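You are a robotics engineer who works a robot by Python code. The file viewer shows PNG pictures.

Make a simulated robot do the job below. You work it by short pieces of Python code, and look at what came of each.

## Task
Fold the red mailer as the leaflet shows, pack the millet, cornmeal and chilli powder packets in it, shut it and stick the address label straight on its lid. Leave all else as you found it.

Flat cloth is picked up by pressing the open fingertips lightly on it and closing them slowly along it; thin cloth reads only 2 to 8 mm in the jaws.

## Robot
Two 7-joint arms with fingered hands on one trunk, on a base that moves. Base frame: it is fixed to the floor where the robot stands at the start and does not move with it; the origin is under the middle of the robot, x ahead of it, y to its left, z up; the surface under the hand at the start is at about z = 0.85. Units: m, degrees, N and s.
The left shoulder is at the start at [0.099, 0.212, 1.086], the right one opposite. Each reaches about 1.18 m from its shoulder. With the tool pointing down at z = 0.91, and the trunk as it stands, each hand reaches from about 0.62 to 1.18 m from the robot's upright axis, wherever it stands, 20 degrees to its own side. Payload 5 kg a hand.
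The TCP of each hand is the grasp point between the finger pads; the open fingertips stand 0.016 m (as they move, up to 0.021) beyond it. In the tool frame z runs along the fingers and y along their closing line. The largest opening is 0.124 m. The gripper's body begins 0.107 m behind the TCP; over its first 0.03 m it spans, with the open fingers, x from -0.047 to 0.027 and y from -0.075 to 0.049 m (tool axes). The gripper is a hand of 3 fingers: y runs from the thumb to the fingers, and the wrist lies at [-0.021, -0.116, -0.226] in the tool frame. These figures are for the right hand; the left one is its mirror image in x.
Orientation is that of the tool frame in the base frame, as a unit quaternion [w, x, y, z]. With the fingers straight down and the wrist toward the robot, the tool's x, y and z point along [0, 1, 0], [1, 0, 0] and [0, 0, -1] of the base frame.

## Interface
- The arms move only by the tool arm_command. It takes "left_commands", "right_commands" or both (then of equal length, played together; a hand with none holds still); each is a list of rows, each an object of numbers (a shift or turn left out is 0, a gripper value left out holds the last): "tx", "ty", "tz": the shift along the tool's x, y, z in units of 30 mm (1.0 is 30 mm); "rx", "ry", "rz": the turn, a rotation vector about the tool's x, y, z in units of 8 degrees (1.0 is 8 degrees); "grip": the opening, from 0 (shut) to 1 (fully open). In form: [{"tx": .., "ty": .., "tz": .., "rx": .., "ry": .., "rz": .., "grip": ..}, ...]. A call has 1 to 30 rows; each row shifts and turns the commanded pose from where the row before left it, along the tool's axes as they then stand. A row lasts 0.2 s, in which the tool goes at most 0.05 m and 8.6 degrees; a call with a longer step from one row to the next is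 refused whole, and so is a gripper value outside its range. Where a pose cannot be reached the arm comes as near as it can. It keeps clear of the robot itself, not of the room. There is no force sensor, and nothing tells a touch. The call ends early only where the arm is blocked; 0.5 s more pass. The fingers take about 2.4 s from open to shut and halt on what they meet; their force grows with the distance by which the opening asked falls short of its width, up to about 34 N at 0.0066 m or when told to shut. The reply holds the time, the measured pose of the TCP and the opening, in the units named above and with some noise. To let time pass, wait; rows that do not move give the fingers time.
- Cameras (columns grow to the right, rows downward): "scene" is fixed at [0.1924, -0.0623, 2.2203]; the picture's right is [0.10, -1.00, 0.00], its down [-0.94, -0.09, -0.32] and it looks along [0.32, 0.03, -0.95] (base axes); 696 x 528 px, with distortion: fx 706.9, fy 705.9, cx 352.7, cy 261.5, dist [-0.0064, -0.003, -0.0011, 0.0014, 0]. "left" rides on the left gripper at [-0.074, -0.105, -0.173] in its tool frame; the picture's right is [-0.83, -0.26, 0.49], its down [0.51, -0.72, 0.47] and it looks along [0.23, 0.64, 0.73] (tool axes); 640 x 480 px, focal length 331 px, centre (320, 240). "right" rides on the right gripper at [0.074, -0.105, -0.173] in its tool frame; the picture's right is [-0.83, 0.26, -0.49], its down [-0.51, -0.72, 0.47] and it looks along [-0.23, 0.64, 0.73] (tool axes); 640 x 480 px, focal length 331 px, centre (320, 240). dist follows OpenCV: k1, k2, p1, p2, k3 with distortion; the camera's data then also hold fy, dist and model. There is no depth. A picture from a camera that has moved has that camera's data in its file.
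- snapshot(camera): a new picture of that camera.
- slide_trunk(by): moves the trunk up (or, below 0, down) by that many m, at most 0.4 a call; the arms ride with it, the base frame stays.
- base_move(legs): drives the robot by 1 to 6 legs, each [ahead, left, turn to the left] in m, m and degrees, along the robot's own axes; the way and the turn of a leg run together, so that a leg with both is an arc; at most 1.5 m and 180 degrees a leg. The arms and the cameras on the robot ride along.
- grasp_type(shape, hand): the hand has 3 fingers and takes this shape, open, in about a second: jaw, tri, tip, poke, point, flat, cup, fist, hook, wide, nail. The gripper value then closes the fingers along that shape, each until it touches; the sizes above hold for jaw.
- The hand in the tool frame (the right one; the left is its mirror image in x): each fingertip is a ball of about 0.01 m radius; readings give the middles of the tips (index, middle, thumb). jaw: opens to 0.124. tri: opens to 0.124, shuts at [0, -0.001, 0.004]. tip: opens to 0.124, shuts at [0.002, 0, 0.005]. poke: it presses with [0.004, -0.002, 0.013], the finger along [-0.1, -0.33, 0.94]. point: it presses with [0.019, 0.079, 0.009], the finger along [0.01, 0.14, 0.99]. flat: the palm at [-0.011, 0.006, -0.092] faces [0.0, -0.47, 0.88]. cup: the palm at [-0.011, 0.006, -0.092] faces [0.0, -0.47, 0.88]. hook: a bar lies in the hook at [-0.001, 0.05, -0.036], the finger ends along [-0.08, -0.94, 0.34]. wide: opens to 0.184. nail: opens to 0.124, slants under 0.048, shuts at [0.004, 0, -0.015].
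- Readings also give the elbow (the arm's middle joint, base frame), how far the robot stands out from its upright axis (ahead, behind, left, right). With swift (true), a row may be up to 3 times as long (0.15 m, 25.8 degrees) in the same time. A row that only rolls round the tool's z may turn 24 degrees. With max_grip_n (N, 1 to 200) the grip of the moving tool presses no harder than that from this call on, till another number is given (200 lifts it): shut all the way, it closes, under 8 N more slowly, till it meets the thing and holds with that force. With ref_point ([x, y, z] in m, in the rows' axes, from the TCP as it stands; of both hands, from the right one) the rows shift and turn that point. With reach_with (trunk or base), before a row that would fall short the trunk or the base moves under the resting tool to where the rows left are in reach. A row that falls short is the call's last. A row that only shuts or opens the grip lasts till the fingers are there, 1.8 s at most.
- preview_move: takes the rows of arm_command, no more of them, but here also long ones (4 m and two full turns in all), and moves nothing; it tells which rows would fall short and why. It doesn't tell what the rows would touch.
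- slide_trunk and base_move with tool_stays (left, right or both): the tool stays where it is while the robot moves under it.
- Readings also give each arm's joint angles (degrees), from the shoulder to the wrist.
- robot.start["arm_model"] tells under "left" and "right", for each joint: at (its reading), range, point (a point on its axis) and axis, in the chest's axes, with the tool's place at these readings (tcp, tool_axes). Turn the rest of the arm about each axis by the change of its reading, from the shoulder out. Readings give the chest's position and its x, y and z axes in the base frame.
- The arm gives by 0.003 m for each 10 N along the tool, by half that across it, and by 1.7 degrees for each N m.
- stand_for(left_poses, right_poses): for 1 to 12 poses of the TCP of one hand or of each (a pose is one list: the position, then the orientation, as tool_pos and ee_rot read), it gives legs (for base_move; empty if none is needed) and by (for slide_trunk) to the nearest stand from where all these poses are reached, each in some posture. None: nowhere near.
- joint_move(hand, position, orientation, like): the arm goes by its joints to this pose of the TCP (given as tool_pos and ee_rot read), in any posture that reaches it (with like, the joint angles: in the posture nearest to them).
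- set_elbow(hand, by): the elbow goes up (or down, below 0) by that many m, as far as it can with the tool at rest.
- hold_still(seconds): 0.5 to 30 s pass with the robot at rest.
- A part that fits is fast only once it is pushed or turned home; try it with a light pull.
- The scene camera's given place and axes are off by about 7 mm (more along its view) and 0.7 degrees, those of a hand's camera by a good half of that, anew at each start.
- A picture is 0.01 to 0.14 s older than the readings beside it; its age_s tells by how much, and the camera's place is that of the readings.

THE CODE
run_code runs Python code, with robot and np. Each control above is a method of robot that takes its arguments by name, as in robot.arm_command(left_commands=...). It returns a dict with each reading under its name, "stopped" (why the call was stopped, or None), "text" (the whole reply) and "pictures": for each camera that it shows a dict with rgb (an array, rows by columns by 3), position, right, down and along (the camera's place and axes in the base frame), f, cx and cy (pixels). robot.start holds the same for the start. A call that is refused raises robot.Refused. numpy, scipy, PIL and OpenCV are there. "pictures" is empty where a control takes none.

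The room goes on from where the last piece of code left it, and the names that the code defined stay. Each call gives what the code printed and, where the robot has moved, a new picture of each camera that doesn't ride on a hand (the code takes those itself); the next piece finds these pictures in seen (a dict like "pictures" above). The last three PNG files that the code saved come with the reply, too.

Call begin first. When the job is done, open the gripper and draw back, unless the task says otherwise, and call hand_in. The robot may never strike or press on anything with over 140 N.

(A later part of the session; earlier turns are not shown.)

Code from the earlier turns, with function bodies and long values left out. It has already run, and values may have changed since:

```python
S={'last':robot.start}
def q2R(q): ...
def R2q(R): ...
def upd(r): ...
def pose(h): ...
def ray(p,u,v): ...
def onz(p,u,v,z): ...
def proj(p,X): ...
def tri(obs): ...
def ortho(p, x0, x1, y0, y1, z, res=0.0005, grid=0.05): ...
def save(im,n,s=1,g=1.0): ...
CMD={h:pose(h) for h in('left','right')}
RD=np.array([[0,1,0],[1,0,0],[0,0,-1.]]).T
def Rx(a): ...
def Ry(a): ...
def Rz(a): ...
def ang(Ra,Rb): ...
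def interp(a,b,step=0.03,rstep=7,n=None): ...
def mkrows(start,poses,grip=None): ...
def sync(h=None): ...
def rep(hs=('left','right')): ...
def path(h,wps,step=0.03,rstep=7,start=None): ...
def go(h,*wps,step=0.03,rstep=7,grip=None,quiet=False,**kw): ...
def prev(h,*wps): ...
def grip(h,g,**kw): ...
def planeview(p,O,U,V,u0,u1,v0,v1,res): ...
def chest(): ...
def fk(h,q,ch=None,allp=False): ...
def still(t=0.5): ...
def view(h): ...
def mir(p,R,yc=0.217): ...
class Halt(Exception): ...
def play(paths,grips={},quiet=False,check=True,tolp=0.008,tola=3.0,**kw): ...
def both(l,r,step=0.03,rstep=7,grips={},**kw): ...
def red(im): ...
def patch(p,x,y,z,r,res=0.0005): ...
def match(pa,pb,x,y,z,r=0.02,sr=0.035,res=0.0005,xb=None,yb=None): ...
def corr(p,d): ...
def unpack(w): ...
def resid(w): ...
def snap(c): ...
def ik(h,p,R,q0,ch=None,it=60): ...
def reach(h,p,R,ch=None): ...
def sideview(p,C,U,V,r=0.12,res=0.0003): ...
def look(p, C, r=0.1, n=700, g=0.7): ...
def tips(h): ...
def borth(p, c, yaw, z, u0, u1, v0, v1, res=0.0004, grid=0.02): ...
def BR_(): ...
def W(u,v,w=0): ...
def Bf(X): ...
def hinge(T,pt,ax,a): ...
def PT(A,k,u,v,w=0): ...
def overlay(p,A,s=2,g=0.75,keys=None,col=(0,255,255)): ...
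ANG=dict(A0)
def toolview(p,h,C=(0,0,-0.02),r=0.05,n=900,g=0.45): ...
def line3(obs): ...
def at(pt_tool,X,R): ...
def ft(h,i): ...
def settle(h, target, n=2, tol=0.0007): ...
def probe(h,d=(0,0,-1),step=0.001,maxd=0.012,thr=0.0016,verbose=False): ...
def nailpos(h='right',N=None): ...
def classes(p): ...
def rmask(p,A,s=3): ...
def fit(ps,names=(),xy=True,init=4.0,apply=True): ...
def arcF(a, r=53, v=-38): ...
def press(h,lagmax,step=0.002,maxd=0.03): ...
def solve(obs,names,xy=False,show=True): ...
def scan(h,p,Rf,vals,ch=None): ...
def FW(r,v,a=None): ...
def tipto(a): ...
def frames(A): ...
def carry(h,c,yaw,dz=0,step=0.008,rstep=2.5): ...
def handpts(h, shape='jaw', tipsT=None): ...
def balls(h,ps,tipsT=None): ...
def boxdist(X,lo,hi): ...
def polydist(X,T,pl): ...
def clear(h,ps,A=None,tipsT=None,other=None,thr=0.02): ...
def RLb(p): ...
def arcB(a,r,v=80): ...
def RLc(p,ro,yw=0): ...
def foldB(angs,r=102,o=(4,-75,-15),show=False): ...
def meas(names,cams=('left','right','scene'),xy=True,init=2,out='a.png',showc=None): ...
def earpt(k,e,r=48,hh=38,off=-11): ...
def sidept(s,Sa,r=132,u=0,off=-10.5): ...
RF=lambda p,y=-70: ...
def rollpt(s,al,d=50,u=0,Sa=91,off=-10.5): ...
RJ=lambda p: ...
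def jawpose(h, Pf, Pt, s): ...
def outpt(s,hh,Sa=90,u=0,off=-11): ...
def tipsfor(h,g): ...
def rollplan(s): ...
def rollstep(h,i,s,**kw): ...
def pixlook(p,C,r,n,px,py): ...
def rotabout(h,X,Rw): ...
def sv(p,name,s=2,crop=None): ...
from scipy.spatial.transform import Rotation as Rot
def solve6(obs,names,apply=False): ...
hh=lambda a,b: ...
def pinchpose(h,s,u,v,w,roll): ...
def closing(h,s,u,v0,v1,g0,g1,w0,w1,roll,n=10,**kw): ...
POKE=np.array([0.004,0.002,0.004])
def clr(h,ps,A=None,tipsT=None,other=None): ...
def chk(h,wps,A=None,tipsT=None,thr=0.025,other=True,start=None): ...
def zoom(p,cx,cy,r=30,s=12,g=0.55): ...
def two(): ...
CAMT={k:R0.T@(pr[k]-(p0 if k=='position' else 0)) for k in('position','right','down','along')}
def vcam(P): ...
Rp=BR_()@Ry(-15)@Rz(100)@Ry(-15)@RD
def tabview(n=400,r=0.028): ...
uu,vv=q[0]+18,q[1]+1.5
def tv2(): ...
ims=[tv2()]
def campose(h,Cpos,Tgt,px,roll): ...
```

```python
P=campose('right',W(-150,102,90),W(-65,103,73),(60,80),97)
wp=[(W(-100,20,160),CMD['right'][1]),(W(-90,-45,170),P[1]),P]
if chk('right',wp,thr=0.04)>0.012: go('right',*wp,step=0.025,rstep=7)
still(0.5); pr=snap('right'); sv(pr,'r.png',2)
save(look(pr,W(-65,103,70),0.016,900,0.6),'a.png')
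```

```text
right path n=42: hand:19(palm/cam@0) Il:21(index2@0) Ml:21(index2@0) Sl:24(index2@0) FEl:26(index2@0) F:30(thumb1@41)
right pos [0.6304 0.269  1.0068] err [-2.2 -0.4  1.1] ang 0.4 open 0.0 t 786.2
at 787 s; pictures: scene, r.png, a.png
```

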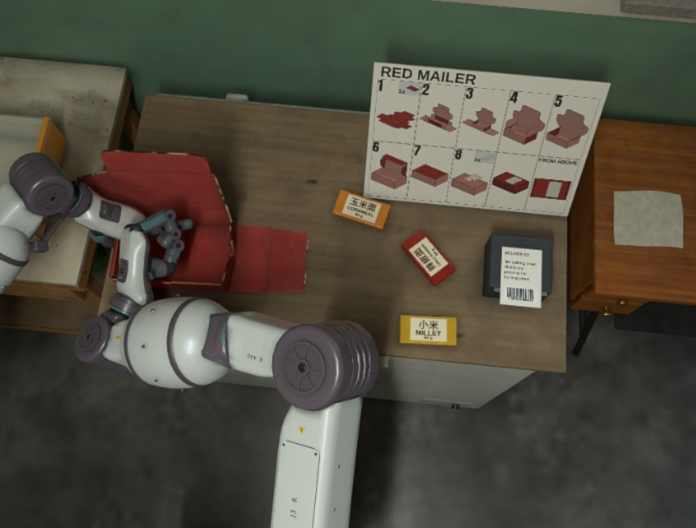

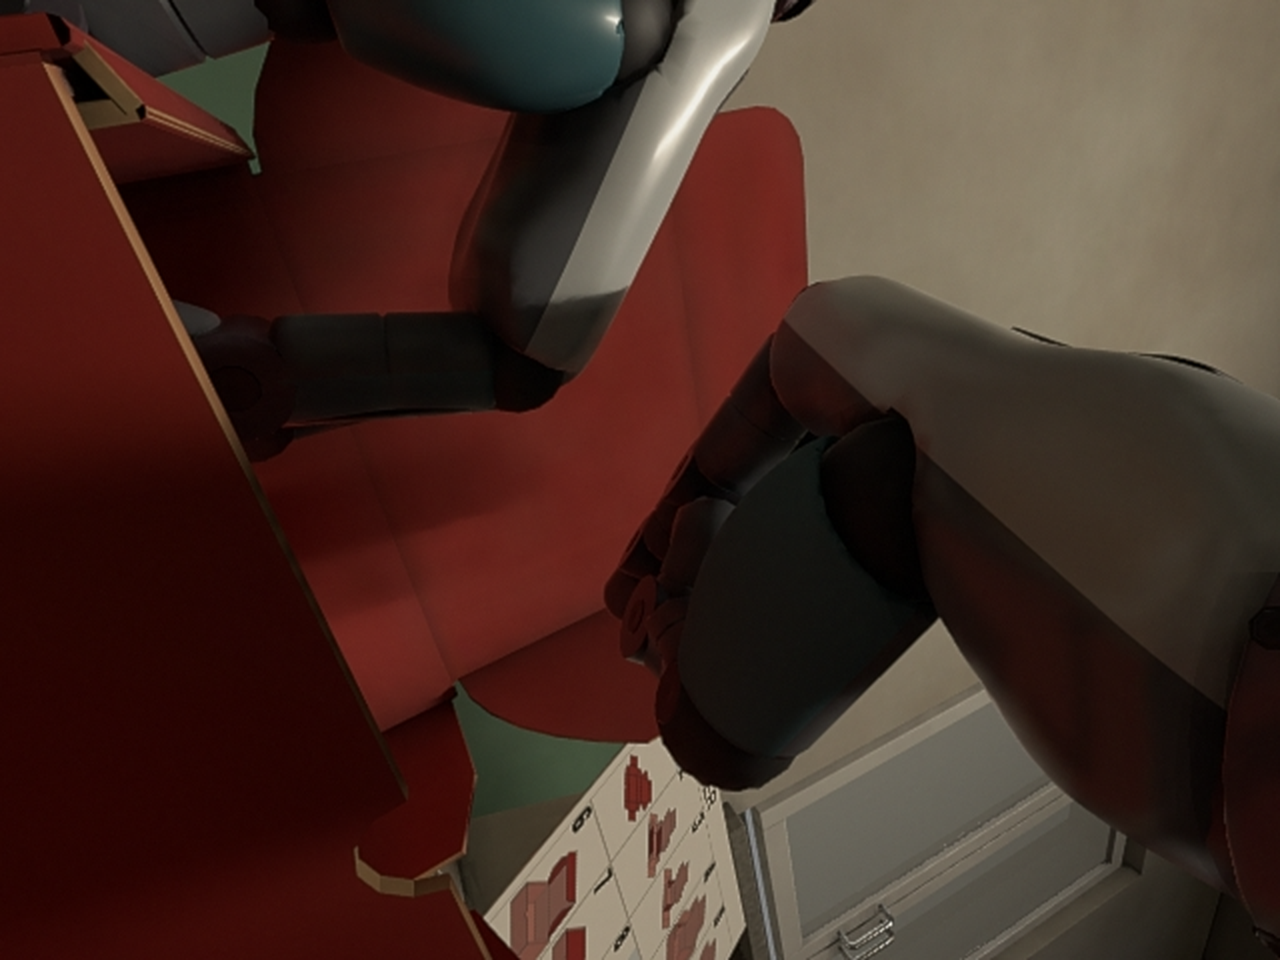

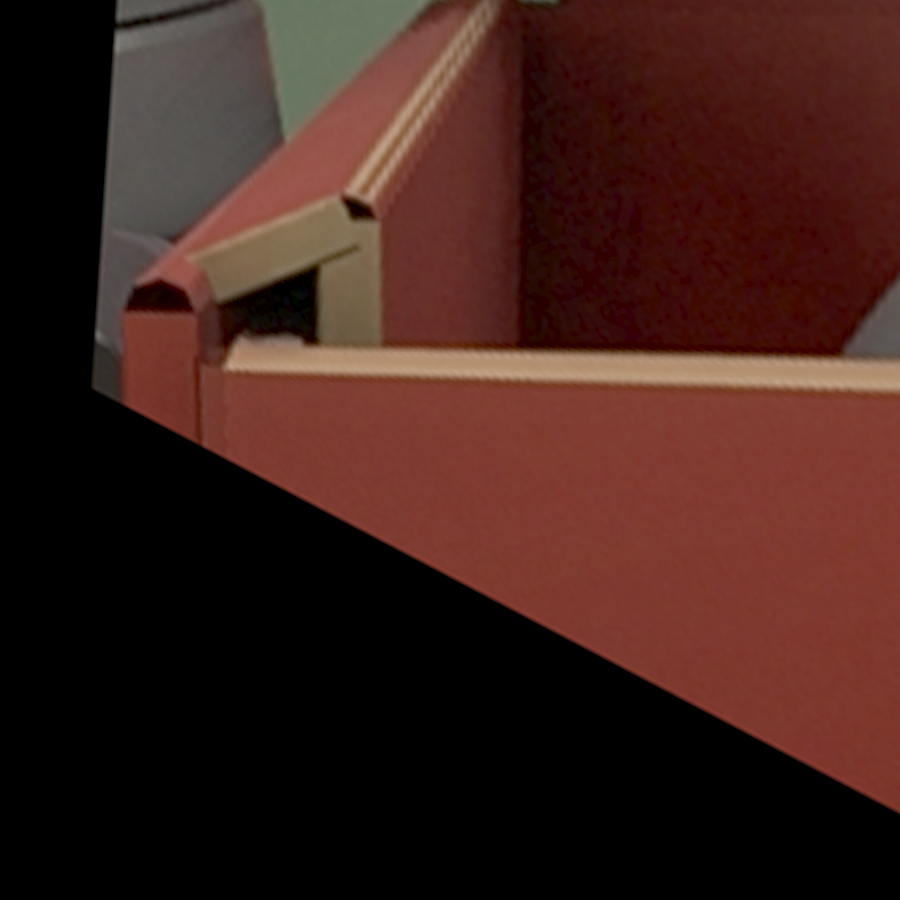

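```python
Pc=CMD['right']; pr=snap('right'); pl=snap('left')
Rf=BR_()@Ry(-50)@RD
wp=[(W(-60,-30,160),Pc[1]),at(POKE,W(-110,30,130),Rf),at(POKE,W(-100,45,58),Rf)]
if chk('right',wp,thr=0.04)>0.012: go('right',*wp,step=0.02,rstep=7)
still(0.5); pr=snap('right'); pl=snap('left'); sv(pr,'r.png',2)
save(np.hstack([look(pr,W(-65,103,65),0.02,720,0.6),zoom(pl,405,228)]),'a.png')
```

```text
right path n=24: F:16(index2@23) hand:39(palm/palm@0)
right pos [0.5055 0.3433 0.9224] err [-3.9 -1.4 -0.6] ang 0.6 open 0.0 t 790.2
at 791 s; pictures: scene, r.png, a.png
```

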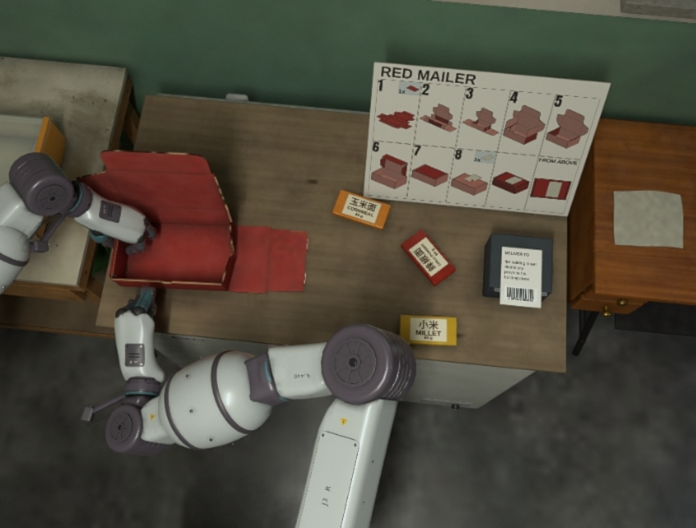

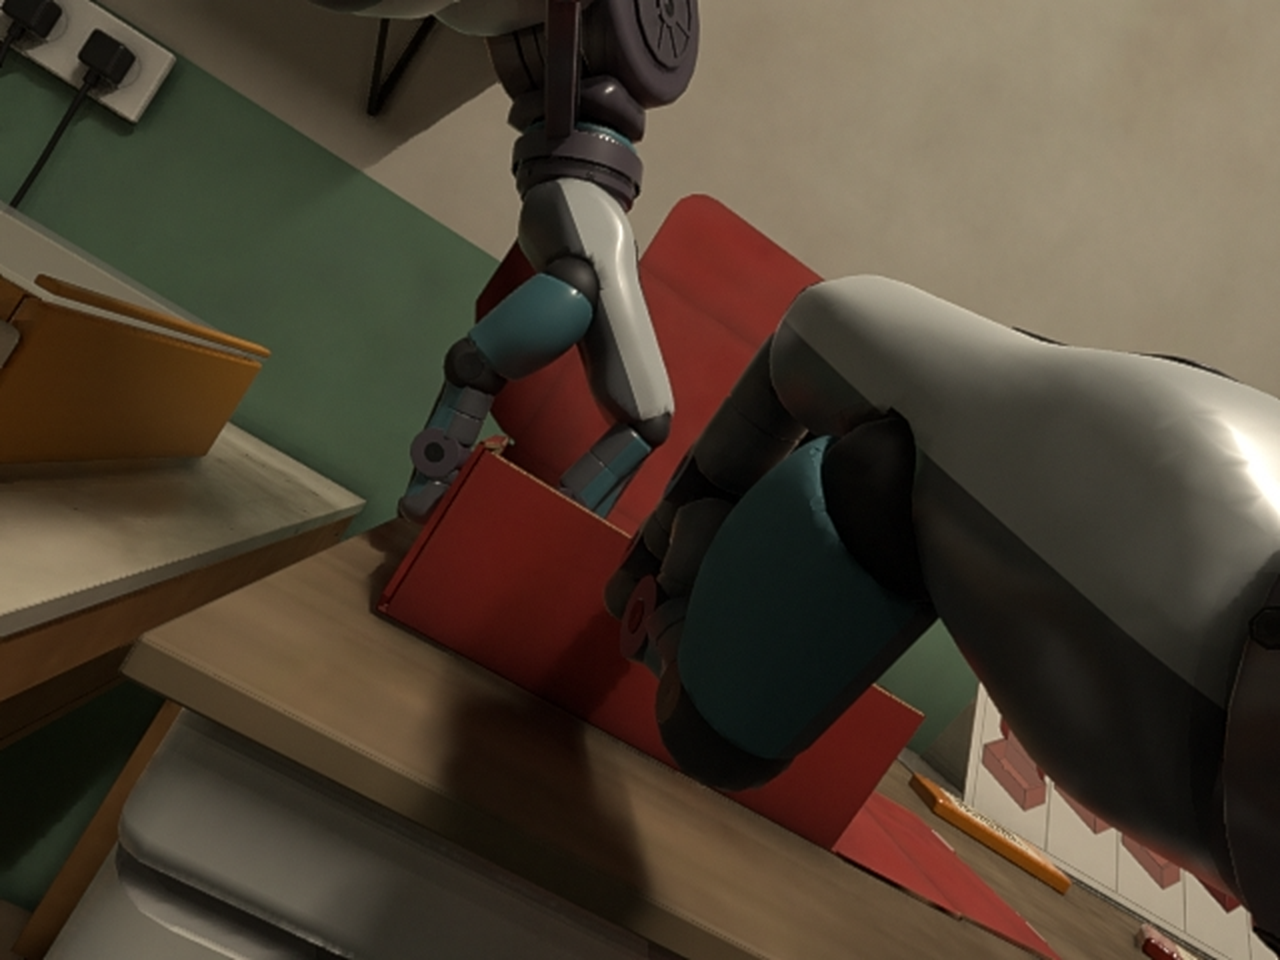

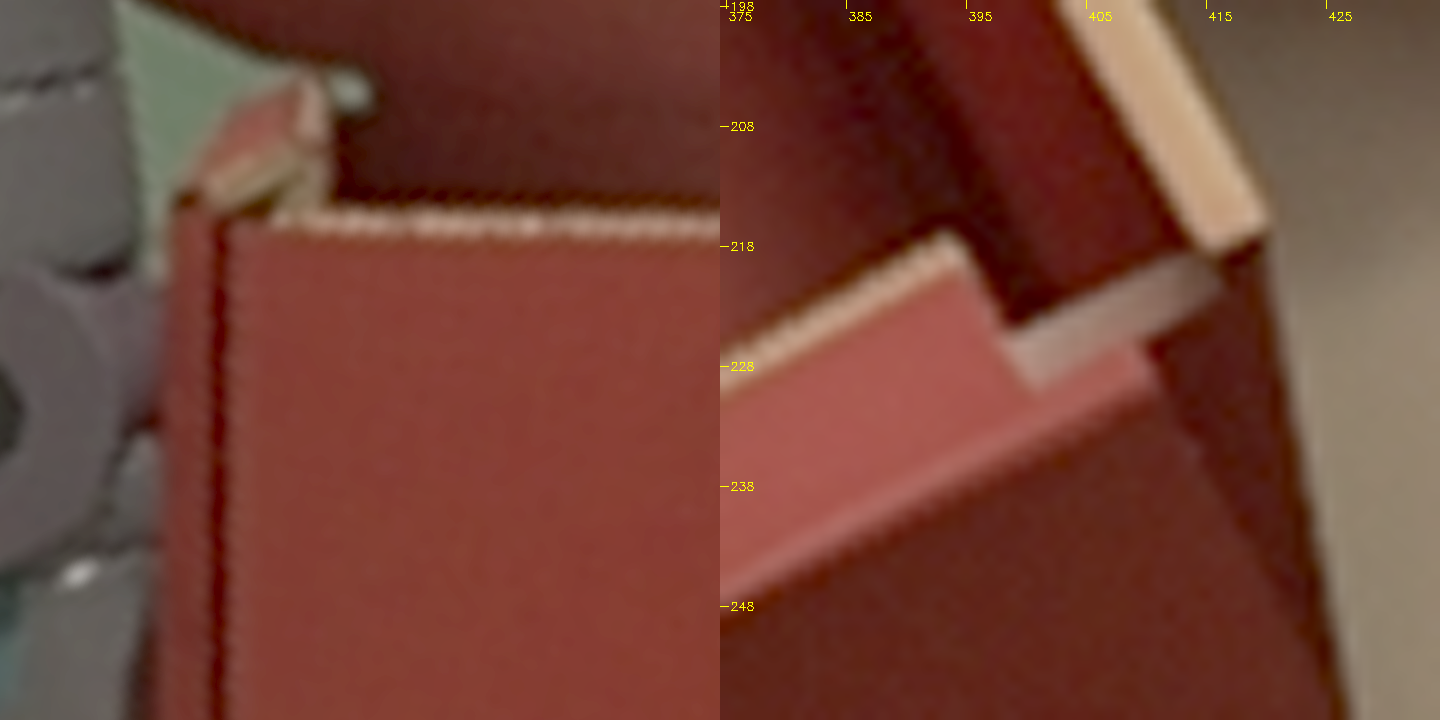

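```python
def fv():
    pr=snap('right'); pl=snap('left')
    return np.vstack([look(pr,W(-65,104,69),0.012,320,0.6),zoom(pl,405,228,20,8)])
settle('right',at(POKE,W(-90,45,58),Rf)); ims=[fv()]
for u in (-83,-80,-77,-74):
    go('right',at(POKE,W(u,45,58),Rf),step=0.002,quiet=True,tolp=0.015,tola=5); still(0.5)
    print(u,Bf(tips('right')[0]).round(1),Bf(tips('left'))[0].round(1),S['last']['left_opening']); ims.append(fv())
save(np.hstack(ims),'a.png')
```

```text
-83 [-84.   46.8  54.7] [ 3.  95.9 21.7] 0.0072
-80 [-81.   45.6  54.9] [ 3.2 96.1 21.5] 0.0072
-77 [-79.1  46.2  55.2] [ 3.2 96.  21.6] 0.0086
-74 [-75.2  46.8  56.3] [ 4.6 96.3 21.3] 0.0089
at 799 s; pictures: scene, a.png
```

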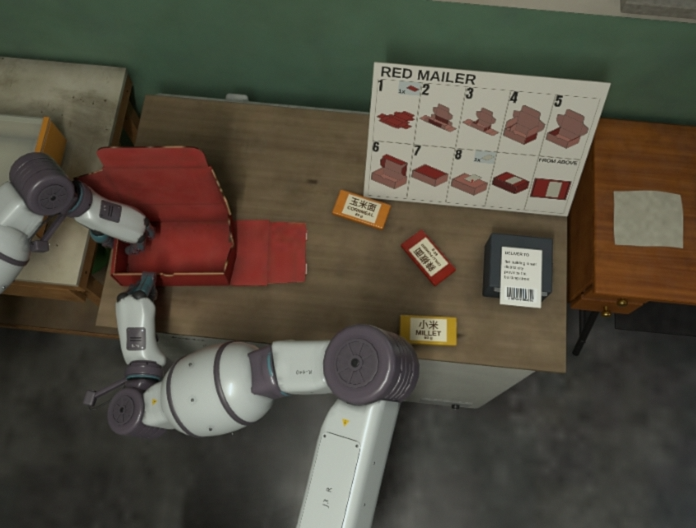

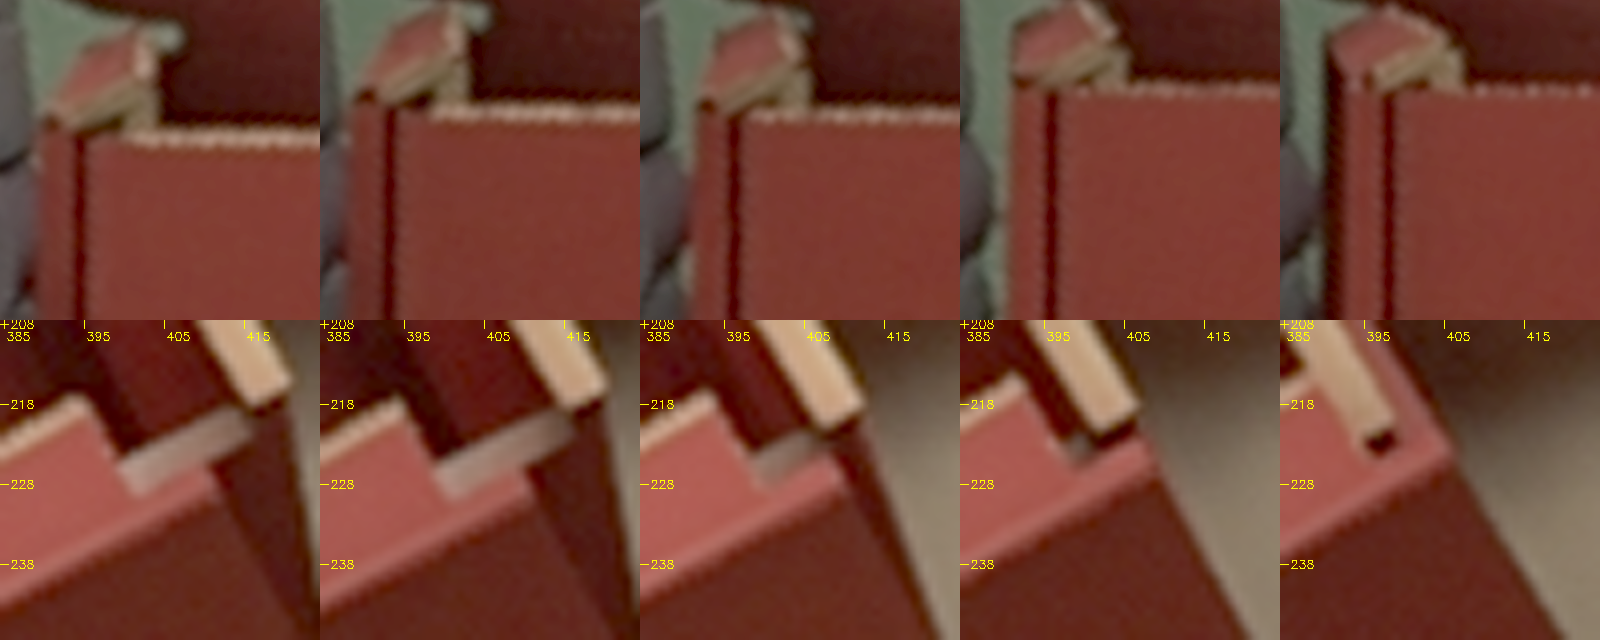

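```python
go('right',at(POKE,W(-100,45,60),Rf),step=0.006,quiet=True)
P=campose('right',W(-152,106,86),W(-65,106,73),(70,100),97)
wp=[at(POKE,W(-110,30,130),Rf),(W(-60,-30,160),P[1]),P]
if chk('right',wp,thr=0.04)>0.012: go('right',*wp,step=0.02,rstep=7)
still(0.5)
def cv_(): return look(snap('right'),W(-65,105,71),0.011,400,0.6)
ims=[cv_()]
for g in (0.11,0.14,0.18,0.24,0.32):
    grip('left',g); still(0.5); ims.append(cv_())
save(np.vstack([np.hstack(ims[:3]),np.hstack(ims[3:])]),'a.png',1.3)
```

```text
right path n=24: F:17(index2@0) hand:32(thumb2/palm@23)
right pos [0.631  0.2768 1.0035] err [ 0.1  2.  -0.1] ang 0.1 open 0.0 t 803.9
left opening 0.0117 [[-0.0083, 0.0148, 0.0047], [0.016, 0.0155, 0.0039], [0.001, -0.0181, 0.003]]
left opening 0.0157 [[-0.0077, 0.0167, 0.0054], [0.0159, 0.0163, 0.0042], [-0.0008, -0.0197, 0.0039]]
left opening 0.0206 [[-0.0076, 0.02, 0.0048], [0.0161, 0.0198, 0.0052], [0.0, -0.0212, 0.0042]]
left opening 0.0278 [[-0.0086, 0.0235, 0.0047], [0.0153, 0.0234, 0.0052], [0.0001, -0.0248, 0.004]]
left opening 0.037 [[-0.0082, 0.0288, 0.0054], [0.0155, 0.0289, 0.0052], [-0.0002, -0.0306, 0.0033]]
at 811 s; pictures: scene, a.png
```

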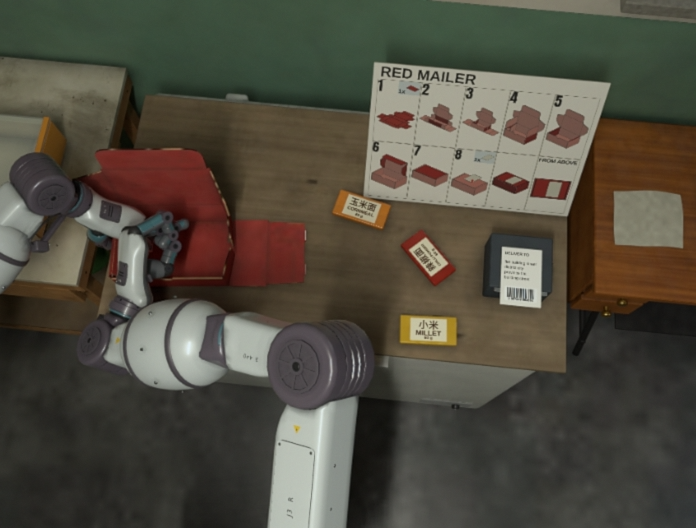

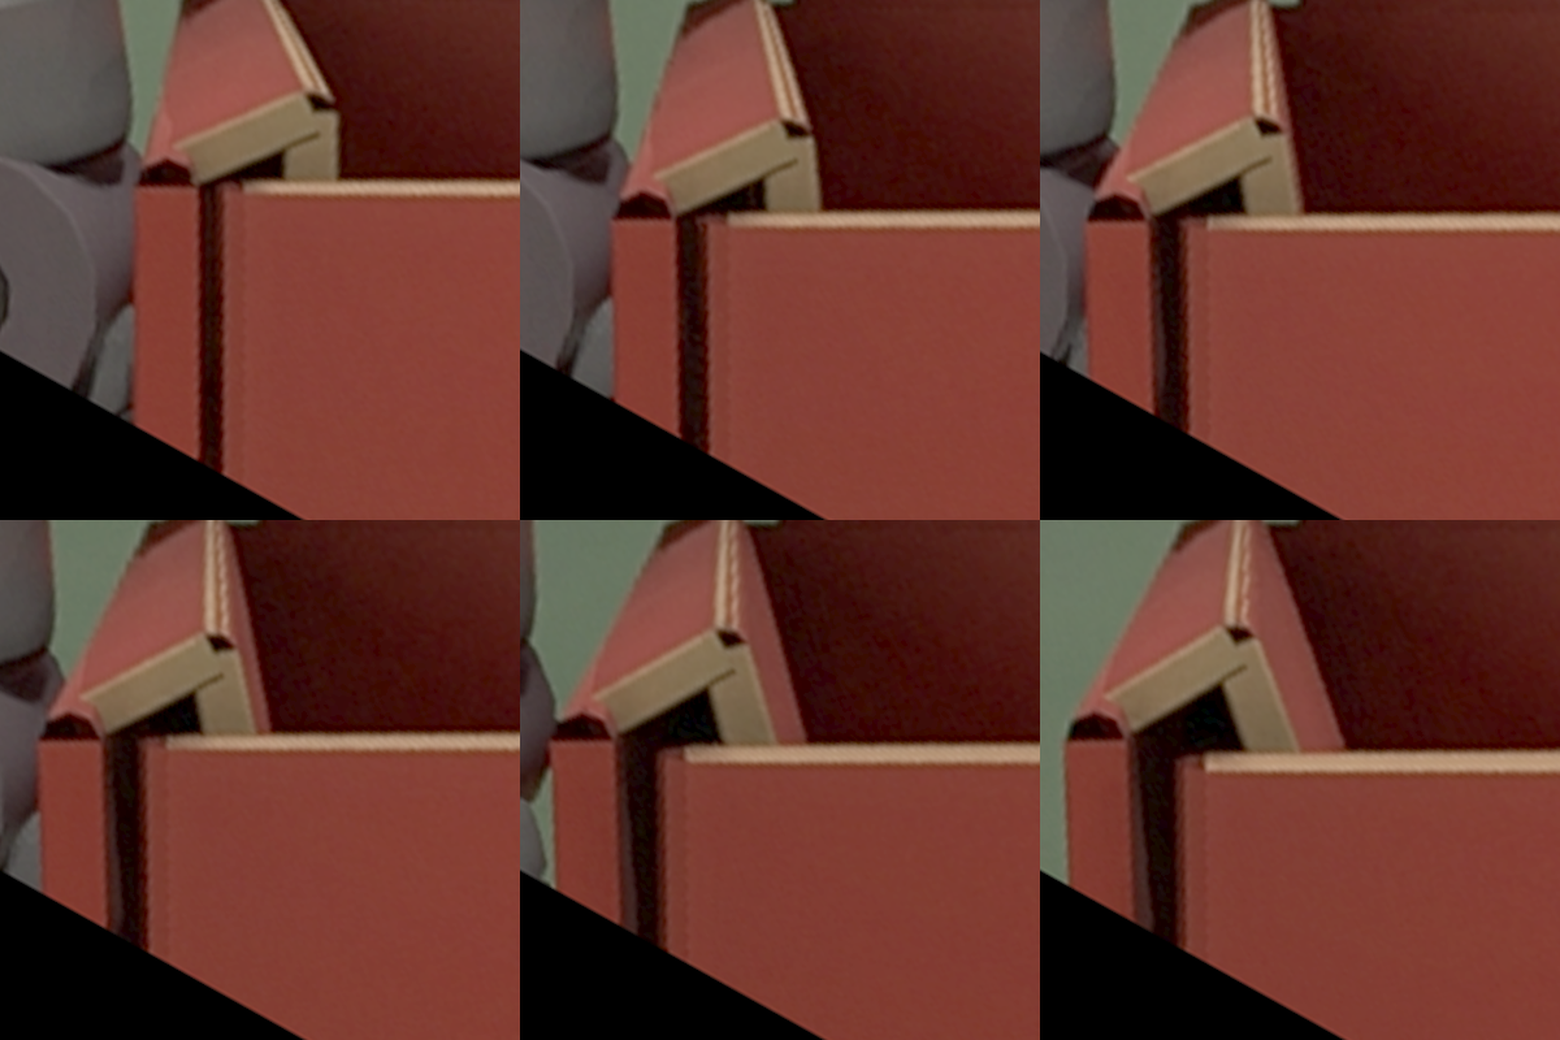

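```python
ps=snap('scene'); pl=snap('left'); pr=snap('right')
ANG.update(Ml=61,Il=96,Sl=88)
fit([ps,pl],[],xy=True,init=3)
save(overlay(pl,ANG,2),'l.png'); save(overlay(pr,ANG,2),'r.png'); save(overlay(ps,ANG,3)[350:1000,150:1050],'s.png')
```

```text
box [0.6244 0.3174] yaw 4.51 {}
at 811 s; pictures: l.png, r.png, s.png
```

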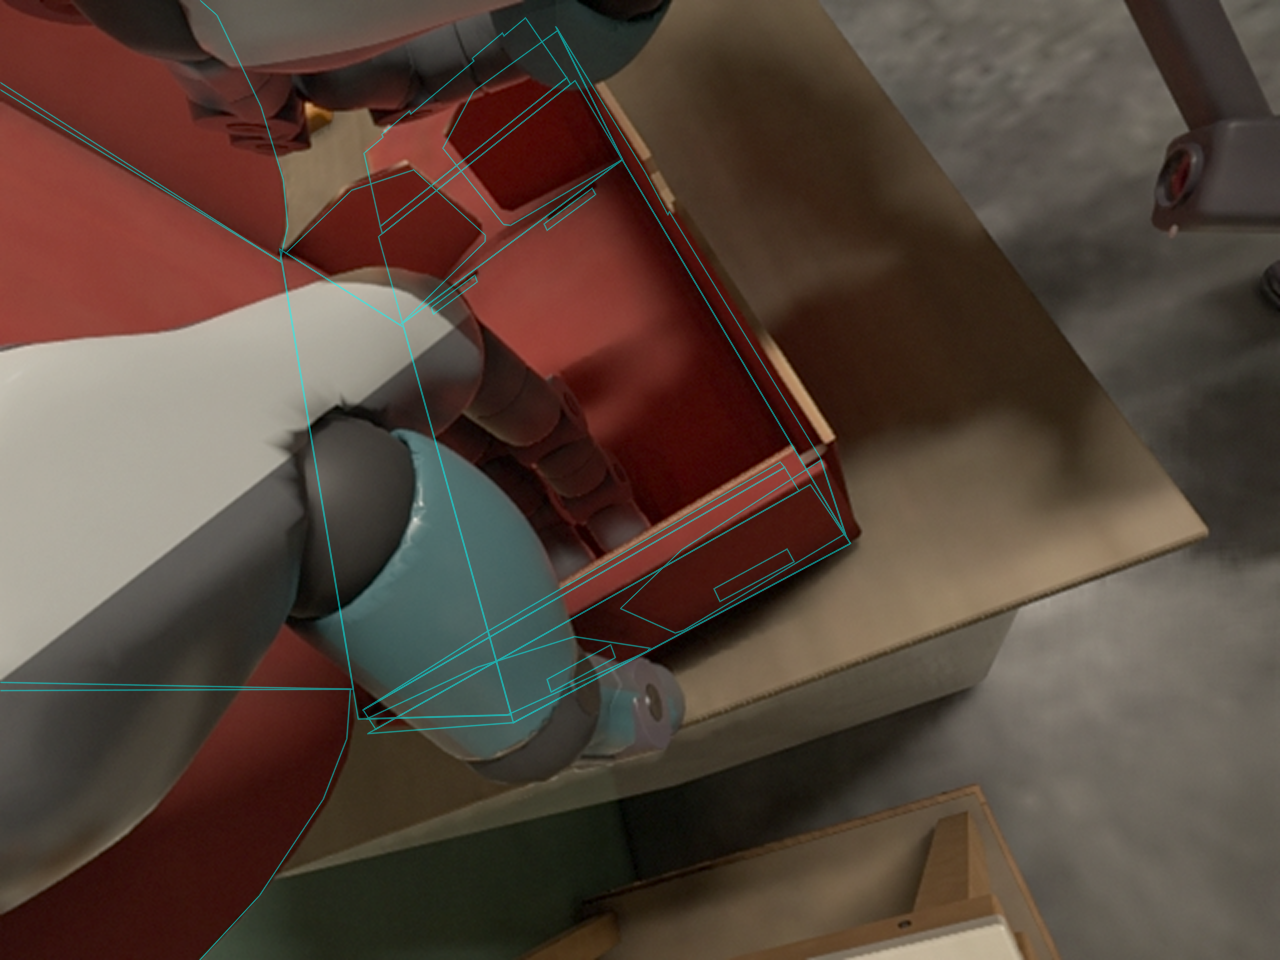

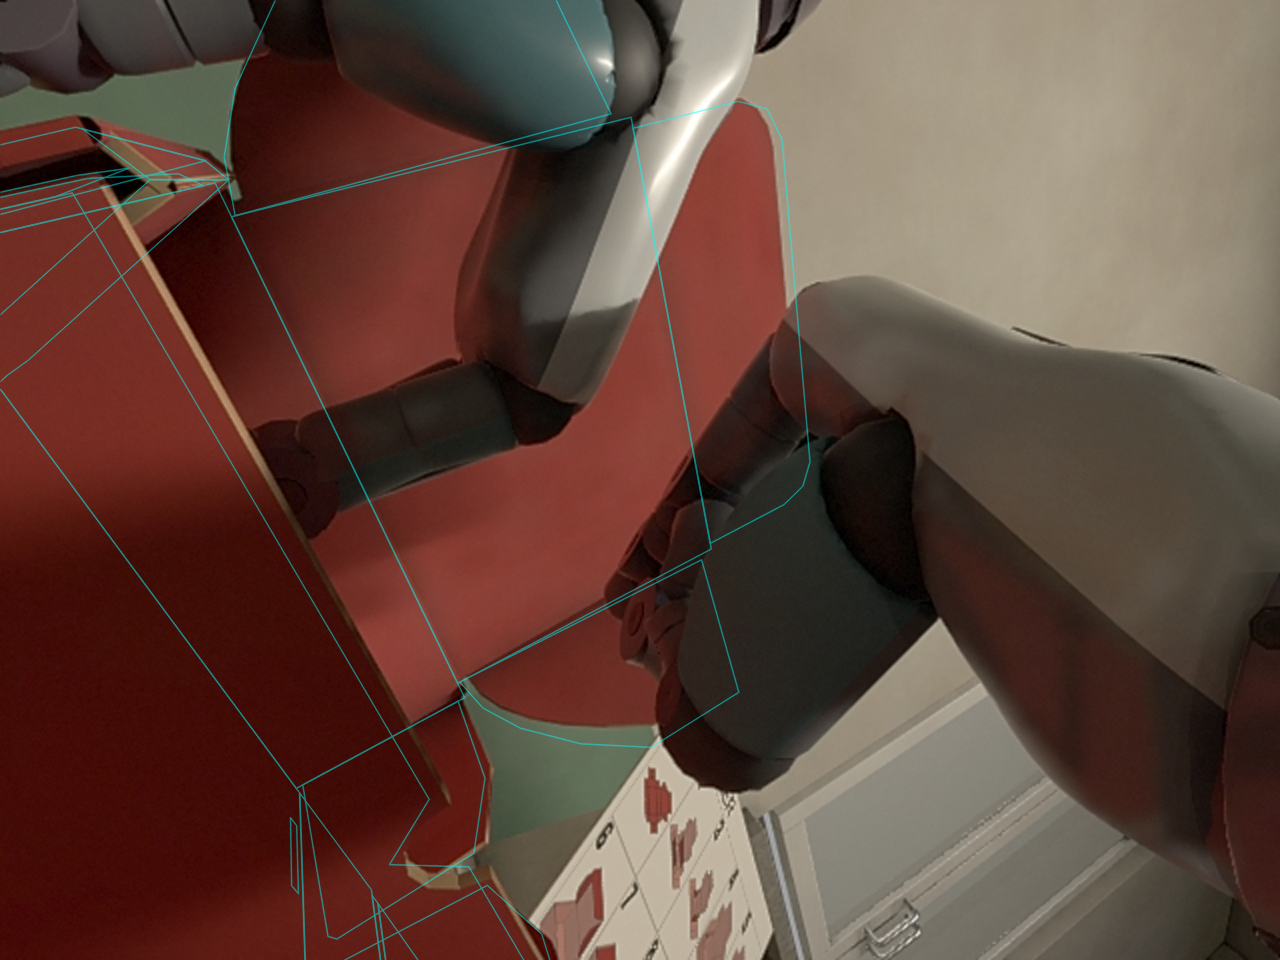

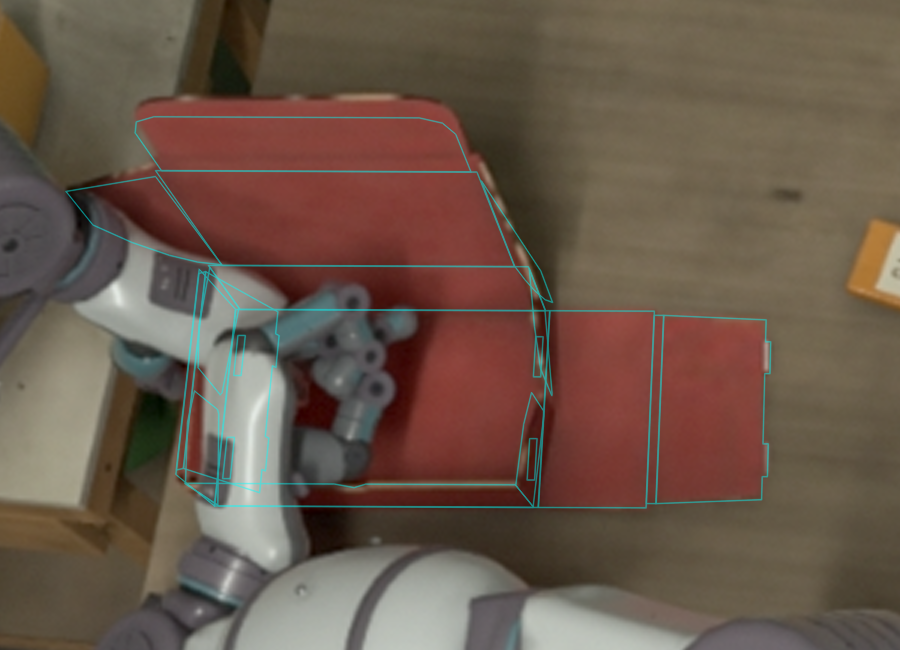

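```python
obs=[(pl,'F',(-139.5,104.5),hh(829,442)),(pl,'base',(-70,107.5),hh(859,533)),(pl,'Sl',(-70,179),hh(818,466)),(pr,'Sl',(-70,179),hh(84,128)),(pr,'F',(-139.5,104.5),hh(107,186)),(pr,'B',(141,-104.5),hh(466,697)),(pl,'B',(141,-104.5),hh(285,250)),
(ps,'Ir',(-64,-255.5),((150+762)/3-0.33,(350+500)/3-0.33)),(ps,'Ir',(64,-255.5),((150+766)/3-0.33,(350+320)/3-0.33)),(ps,'T',(339,-60),((150+400)/3-0.33,(350+98)/3-0.33))]
solve(obs[:-1],['F','B','Sl'],xy=True)
print(proj(ps,PT(ANG,'T',339,-60))[0],obs[-1][3])
x=solve6(obs[:-1],['F','B','Sl'])
print(Bf(tips('left')).round(1))
```

```text
{'F': 88.9, 'B': 87.9, 'Sl': 88.1} [0.6223 0.3171] 5.1 res [ -6.5   6.5  -0.7   1.4   1.1   3.6  -5.3   4.5 -12.9   8.   -0.8   0.7  -1.6  -1.3   0.1  -0.5  -0.4  -0.4]
[179.8    157.1251] (183.00333333333333, 149.00333333333333)
c [0.6203 0.3174 0.8653] roll -0.2 pitch 1.1 yaw 5.3 {'F': np.float64(87.3), 'B': np.float64(88.2), 'Sl': np.float64(88.0)} res [-1.8  2.5  2.2 -0.8  2.6  2.1  5.  -1.8 -4.2  3.  -0.7  0.4 -1.1 -1.2 -0.1 -0.4 -0.7 -0.1]
[[ -1.4  75.1  17.4]
 [ 22.3  74.8  17.5]
 [  6.9 132.6  32.1]]
at 811 s; pictures: none, as the robot has not moved
```

```python
sync('left')
wp=[pinchpose('left',1,2,92,48,4),pinchpose('left',1,0,96,80,0),pinchpose('left',1,0,105,100,0),pinchpose('left',1,0,133,100,0)]
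chk('left',wp,A={'Ml':57,'Il':83})
go('left',*wp,step=0.006,rstep=3); still(0.5)
pl=snap('left'); pr=snap('right'); sv(pl,'l.png',2)
c=proj(pr,W(-65,105,72))[0]; c2=proj(pl,W(-65,105,72))[0]
save(np.hstack([look(pr,W(-65,105,75),0.02,720,0.6),zoom(pl,int(c2[0]),int(c2[1]))]),'a.png')
print(Bf(tips('left')).round(1))
```

```text
left path n=10: Il:-8(index2@0) hand:1(palm/palm@5) Sl:1(thumb2@1) BEl:2(thumb2@1) FEl:3(thumb2@1) Ml:4(thumb2@3) base:19(index2@0) board:20(index2@0)
left pos [0.6084 0.4491 0.9642] err [-2.  -0.4  0.2] ang 0.7 open 0.0373 t 814.9
[[-10.3 103.8  94.8]
 [ 13.4 103.7  95.3]
 [ -2.3 163.2  96.8]]
at 815 s; pictures: scene, l.png, a.png
```

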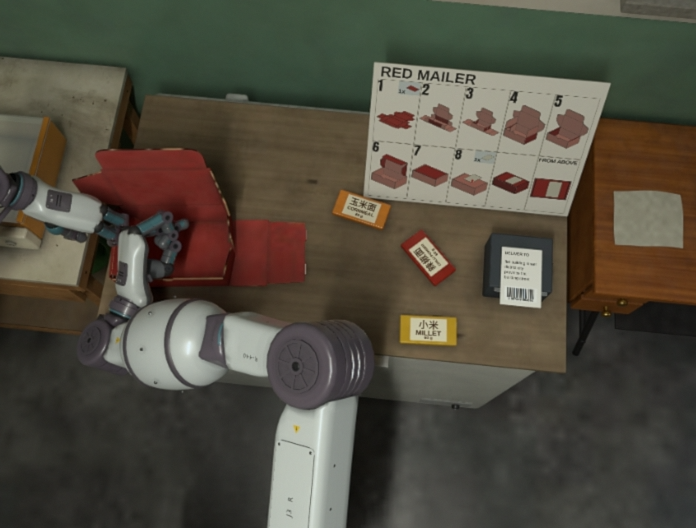

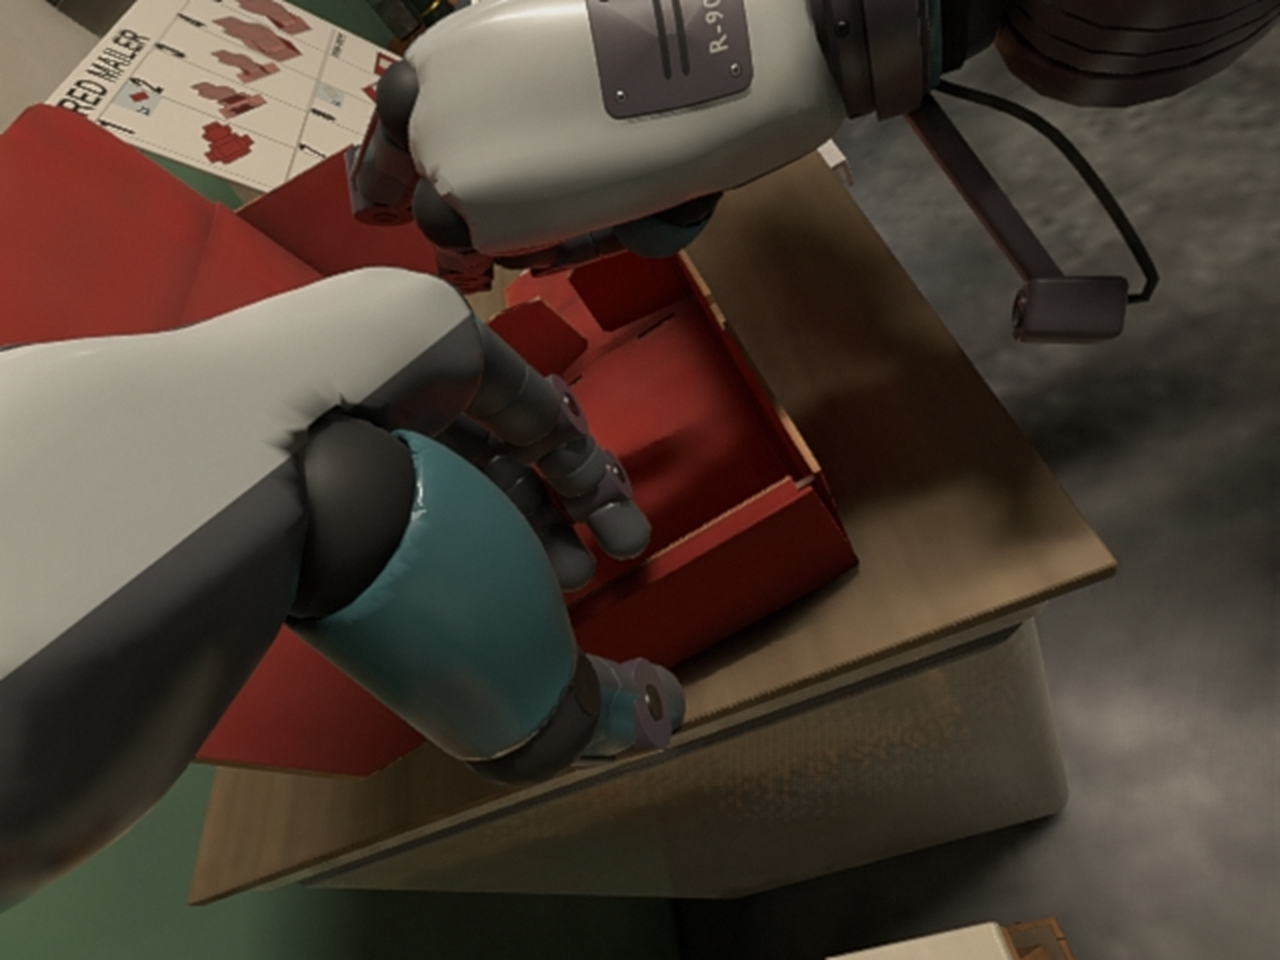

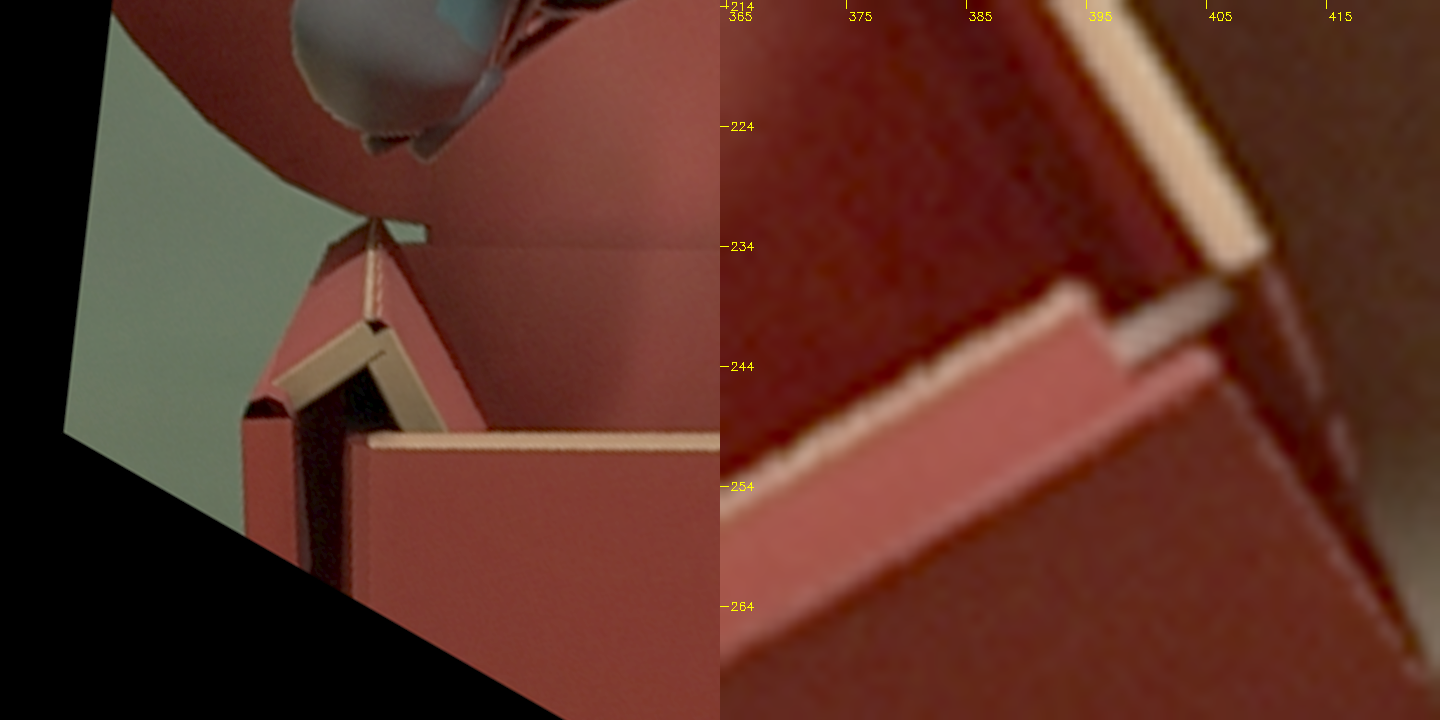

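```python
def cv_(): return look(snap('right'),W(-65,104,73),0.012,400,0.6)
ims=[]
for w in (91,88,85,82,79,76):
    go('left',pinchpose('left',1,0,132,w,0),step=0.002,quiet=True,tolp=0.015,tola=5); still(0.5)
    print(w,Bf(pose('left')[0]).round(1),Bf(tips('left'))[:2].round(1).tolist()); ims.append(cv_())
save(np.vstack([np.hstack(ims[:3]),np.hstack(ims[3:])]),'a.png',1.3)
```

```text
91 [ -1.2 133.   92.5] [[-9.4, 104.1, 87.2], [14.3, 104.1, 87.5]]
88 [ -0.  131.9  90.1] [[-8.1, 103.0, 85.0], [16.0, 103.0, 86.4]]
85 [ -0.3 130.9  89.5] [[-8.0, 100.8, 84.2], [15.1, 102.5, 85.0]]
82 [ -1.2 132.3  88.6] [[-9.7, 102.4, 84.0], [13.7, 103.0, 83.7]]
79 [ -1.5 130.   86.9] [[-9.3, 101.2, 82.6], [14.8, 100.7, 83.1]]
76 [ -1.7 132.   86.5] [[-9.8, 101.2, 82.4], [15.0, 102.4, 84.0]]
at 824 s; pictures: scene, a.png
```

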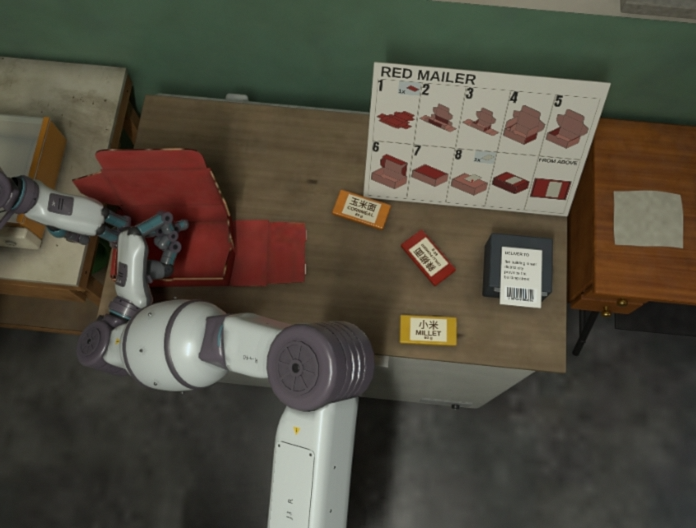

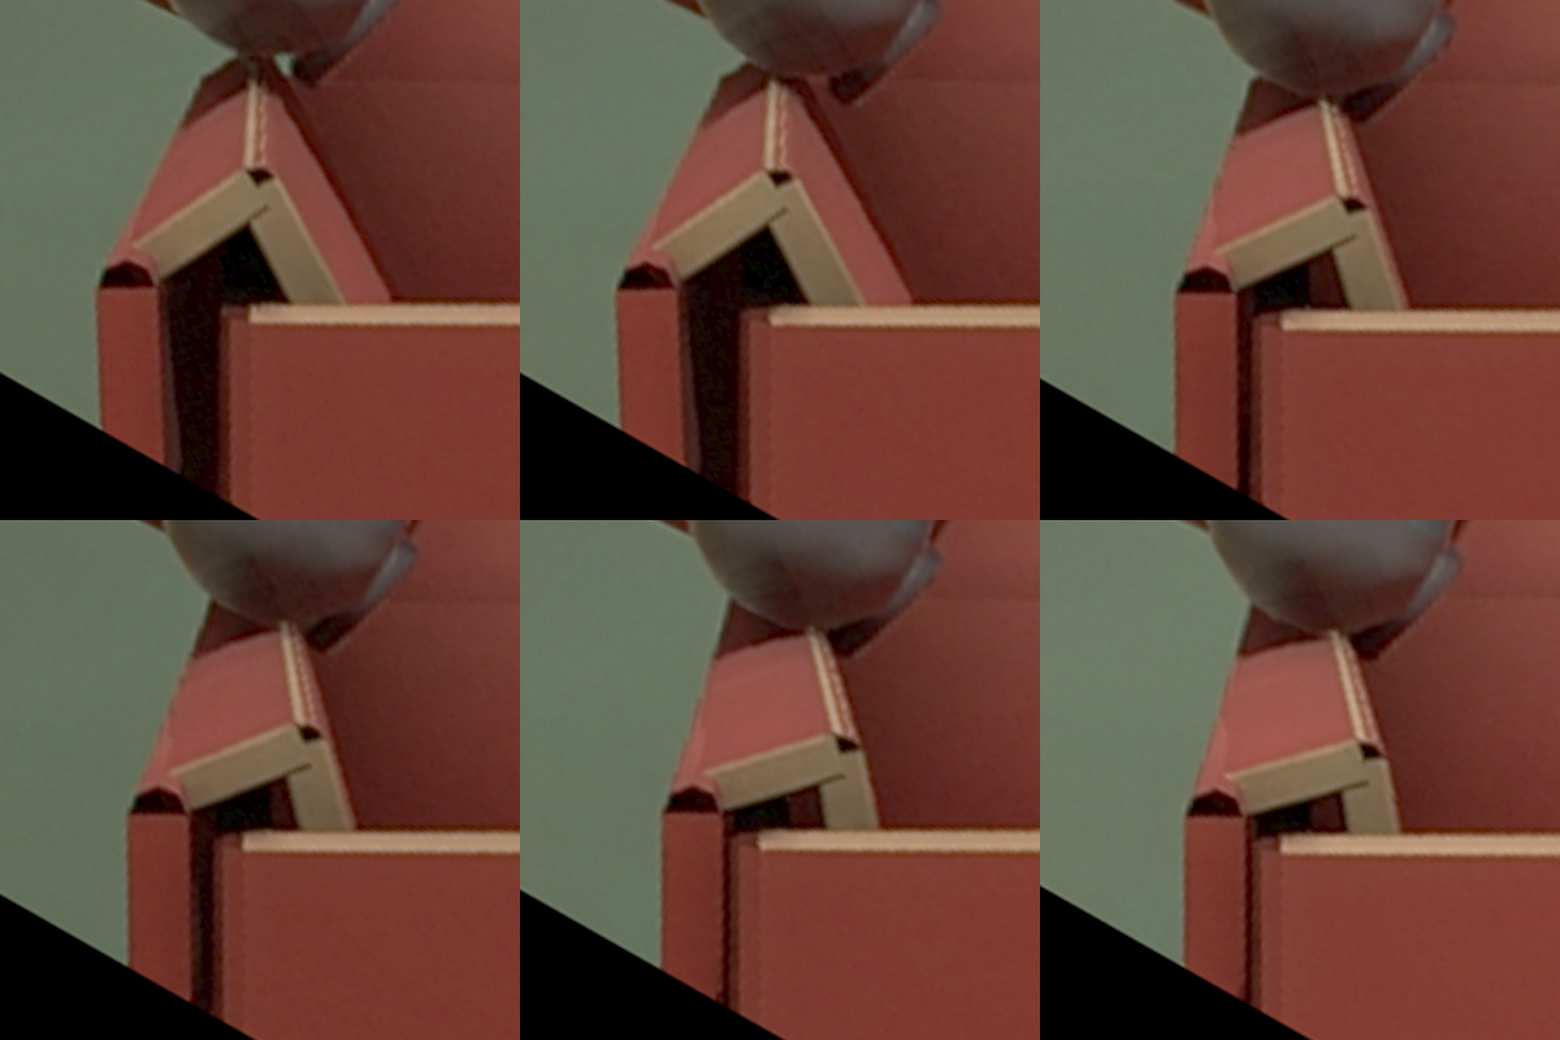

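```python
ims=[]
for w in (82,86,94):
    go('left',pinchpose('left',1,0,132,w,0),step=0.002,quiet=True,tolp=0.015,tola=5); still(0.5)
    print(w,Bf(pose('left')[0]).round(1),Bf(tips('left'))[:2].round(1).tolist()); ims.append(cv_())
save(np.hstack(ims),'a.png',1.3)
```

```text
82 [ -2.3 132.6  89.1] [[-10.2, 101.8, 84.8], [13.9, 102.7, 85.0]]
86 [ -0.2 132.5  88.7] [[-9.1, 103.2, 83.9], [14.8, 101.8, 83.0]]
94 [ -0.4 132.4  94.9] [[-9.4, 103.2, 90.0], [14.6, 102.6, 89.9]]
at 830 s; pictures: scene, a.png
```

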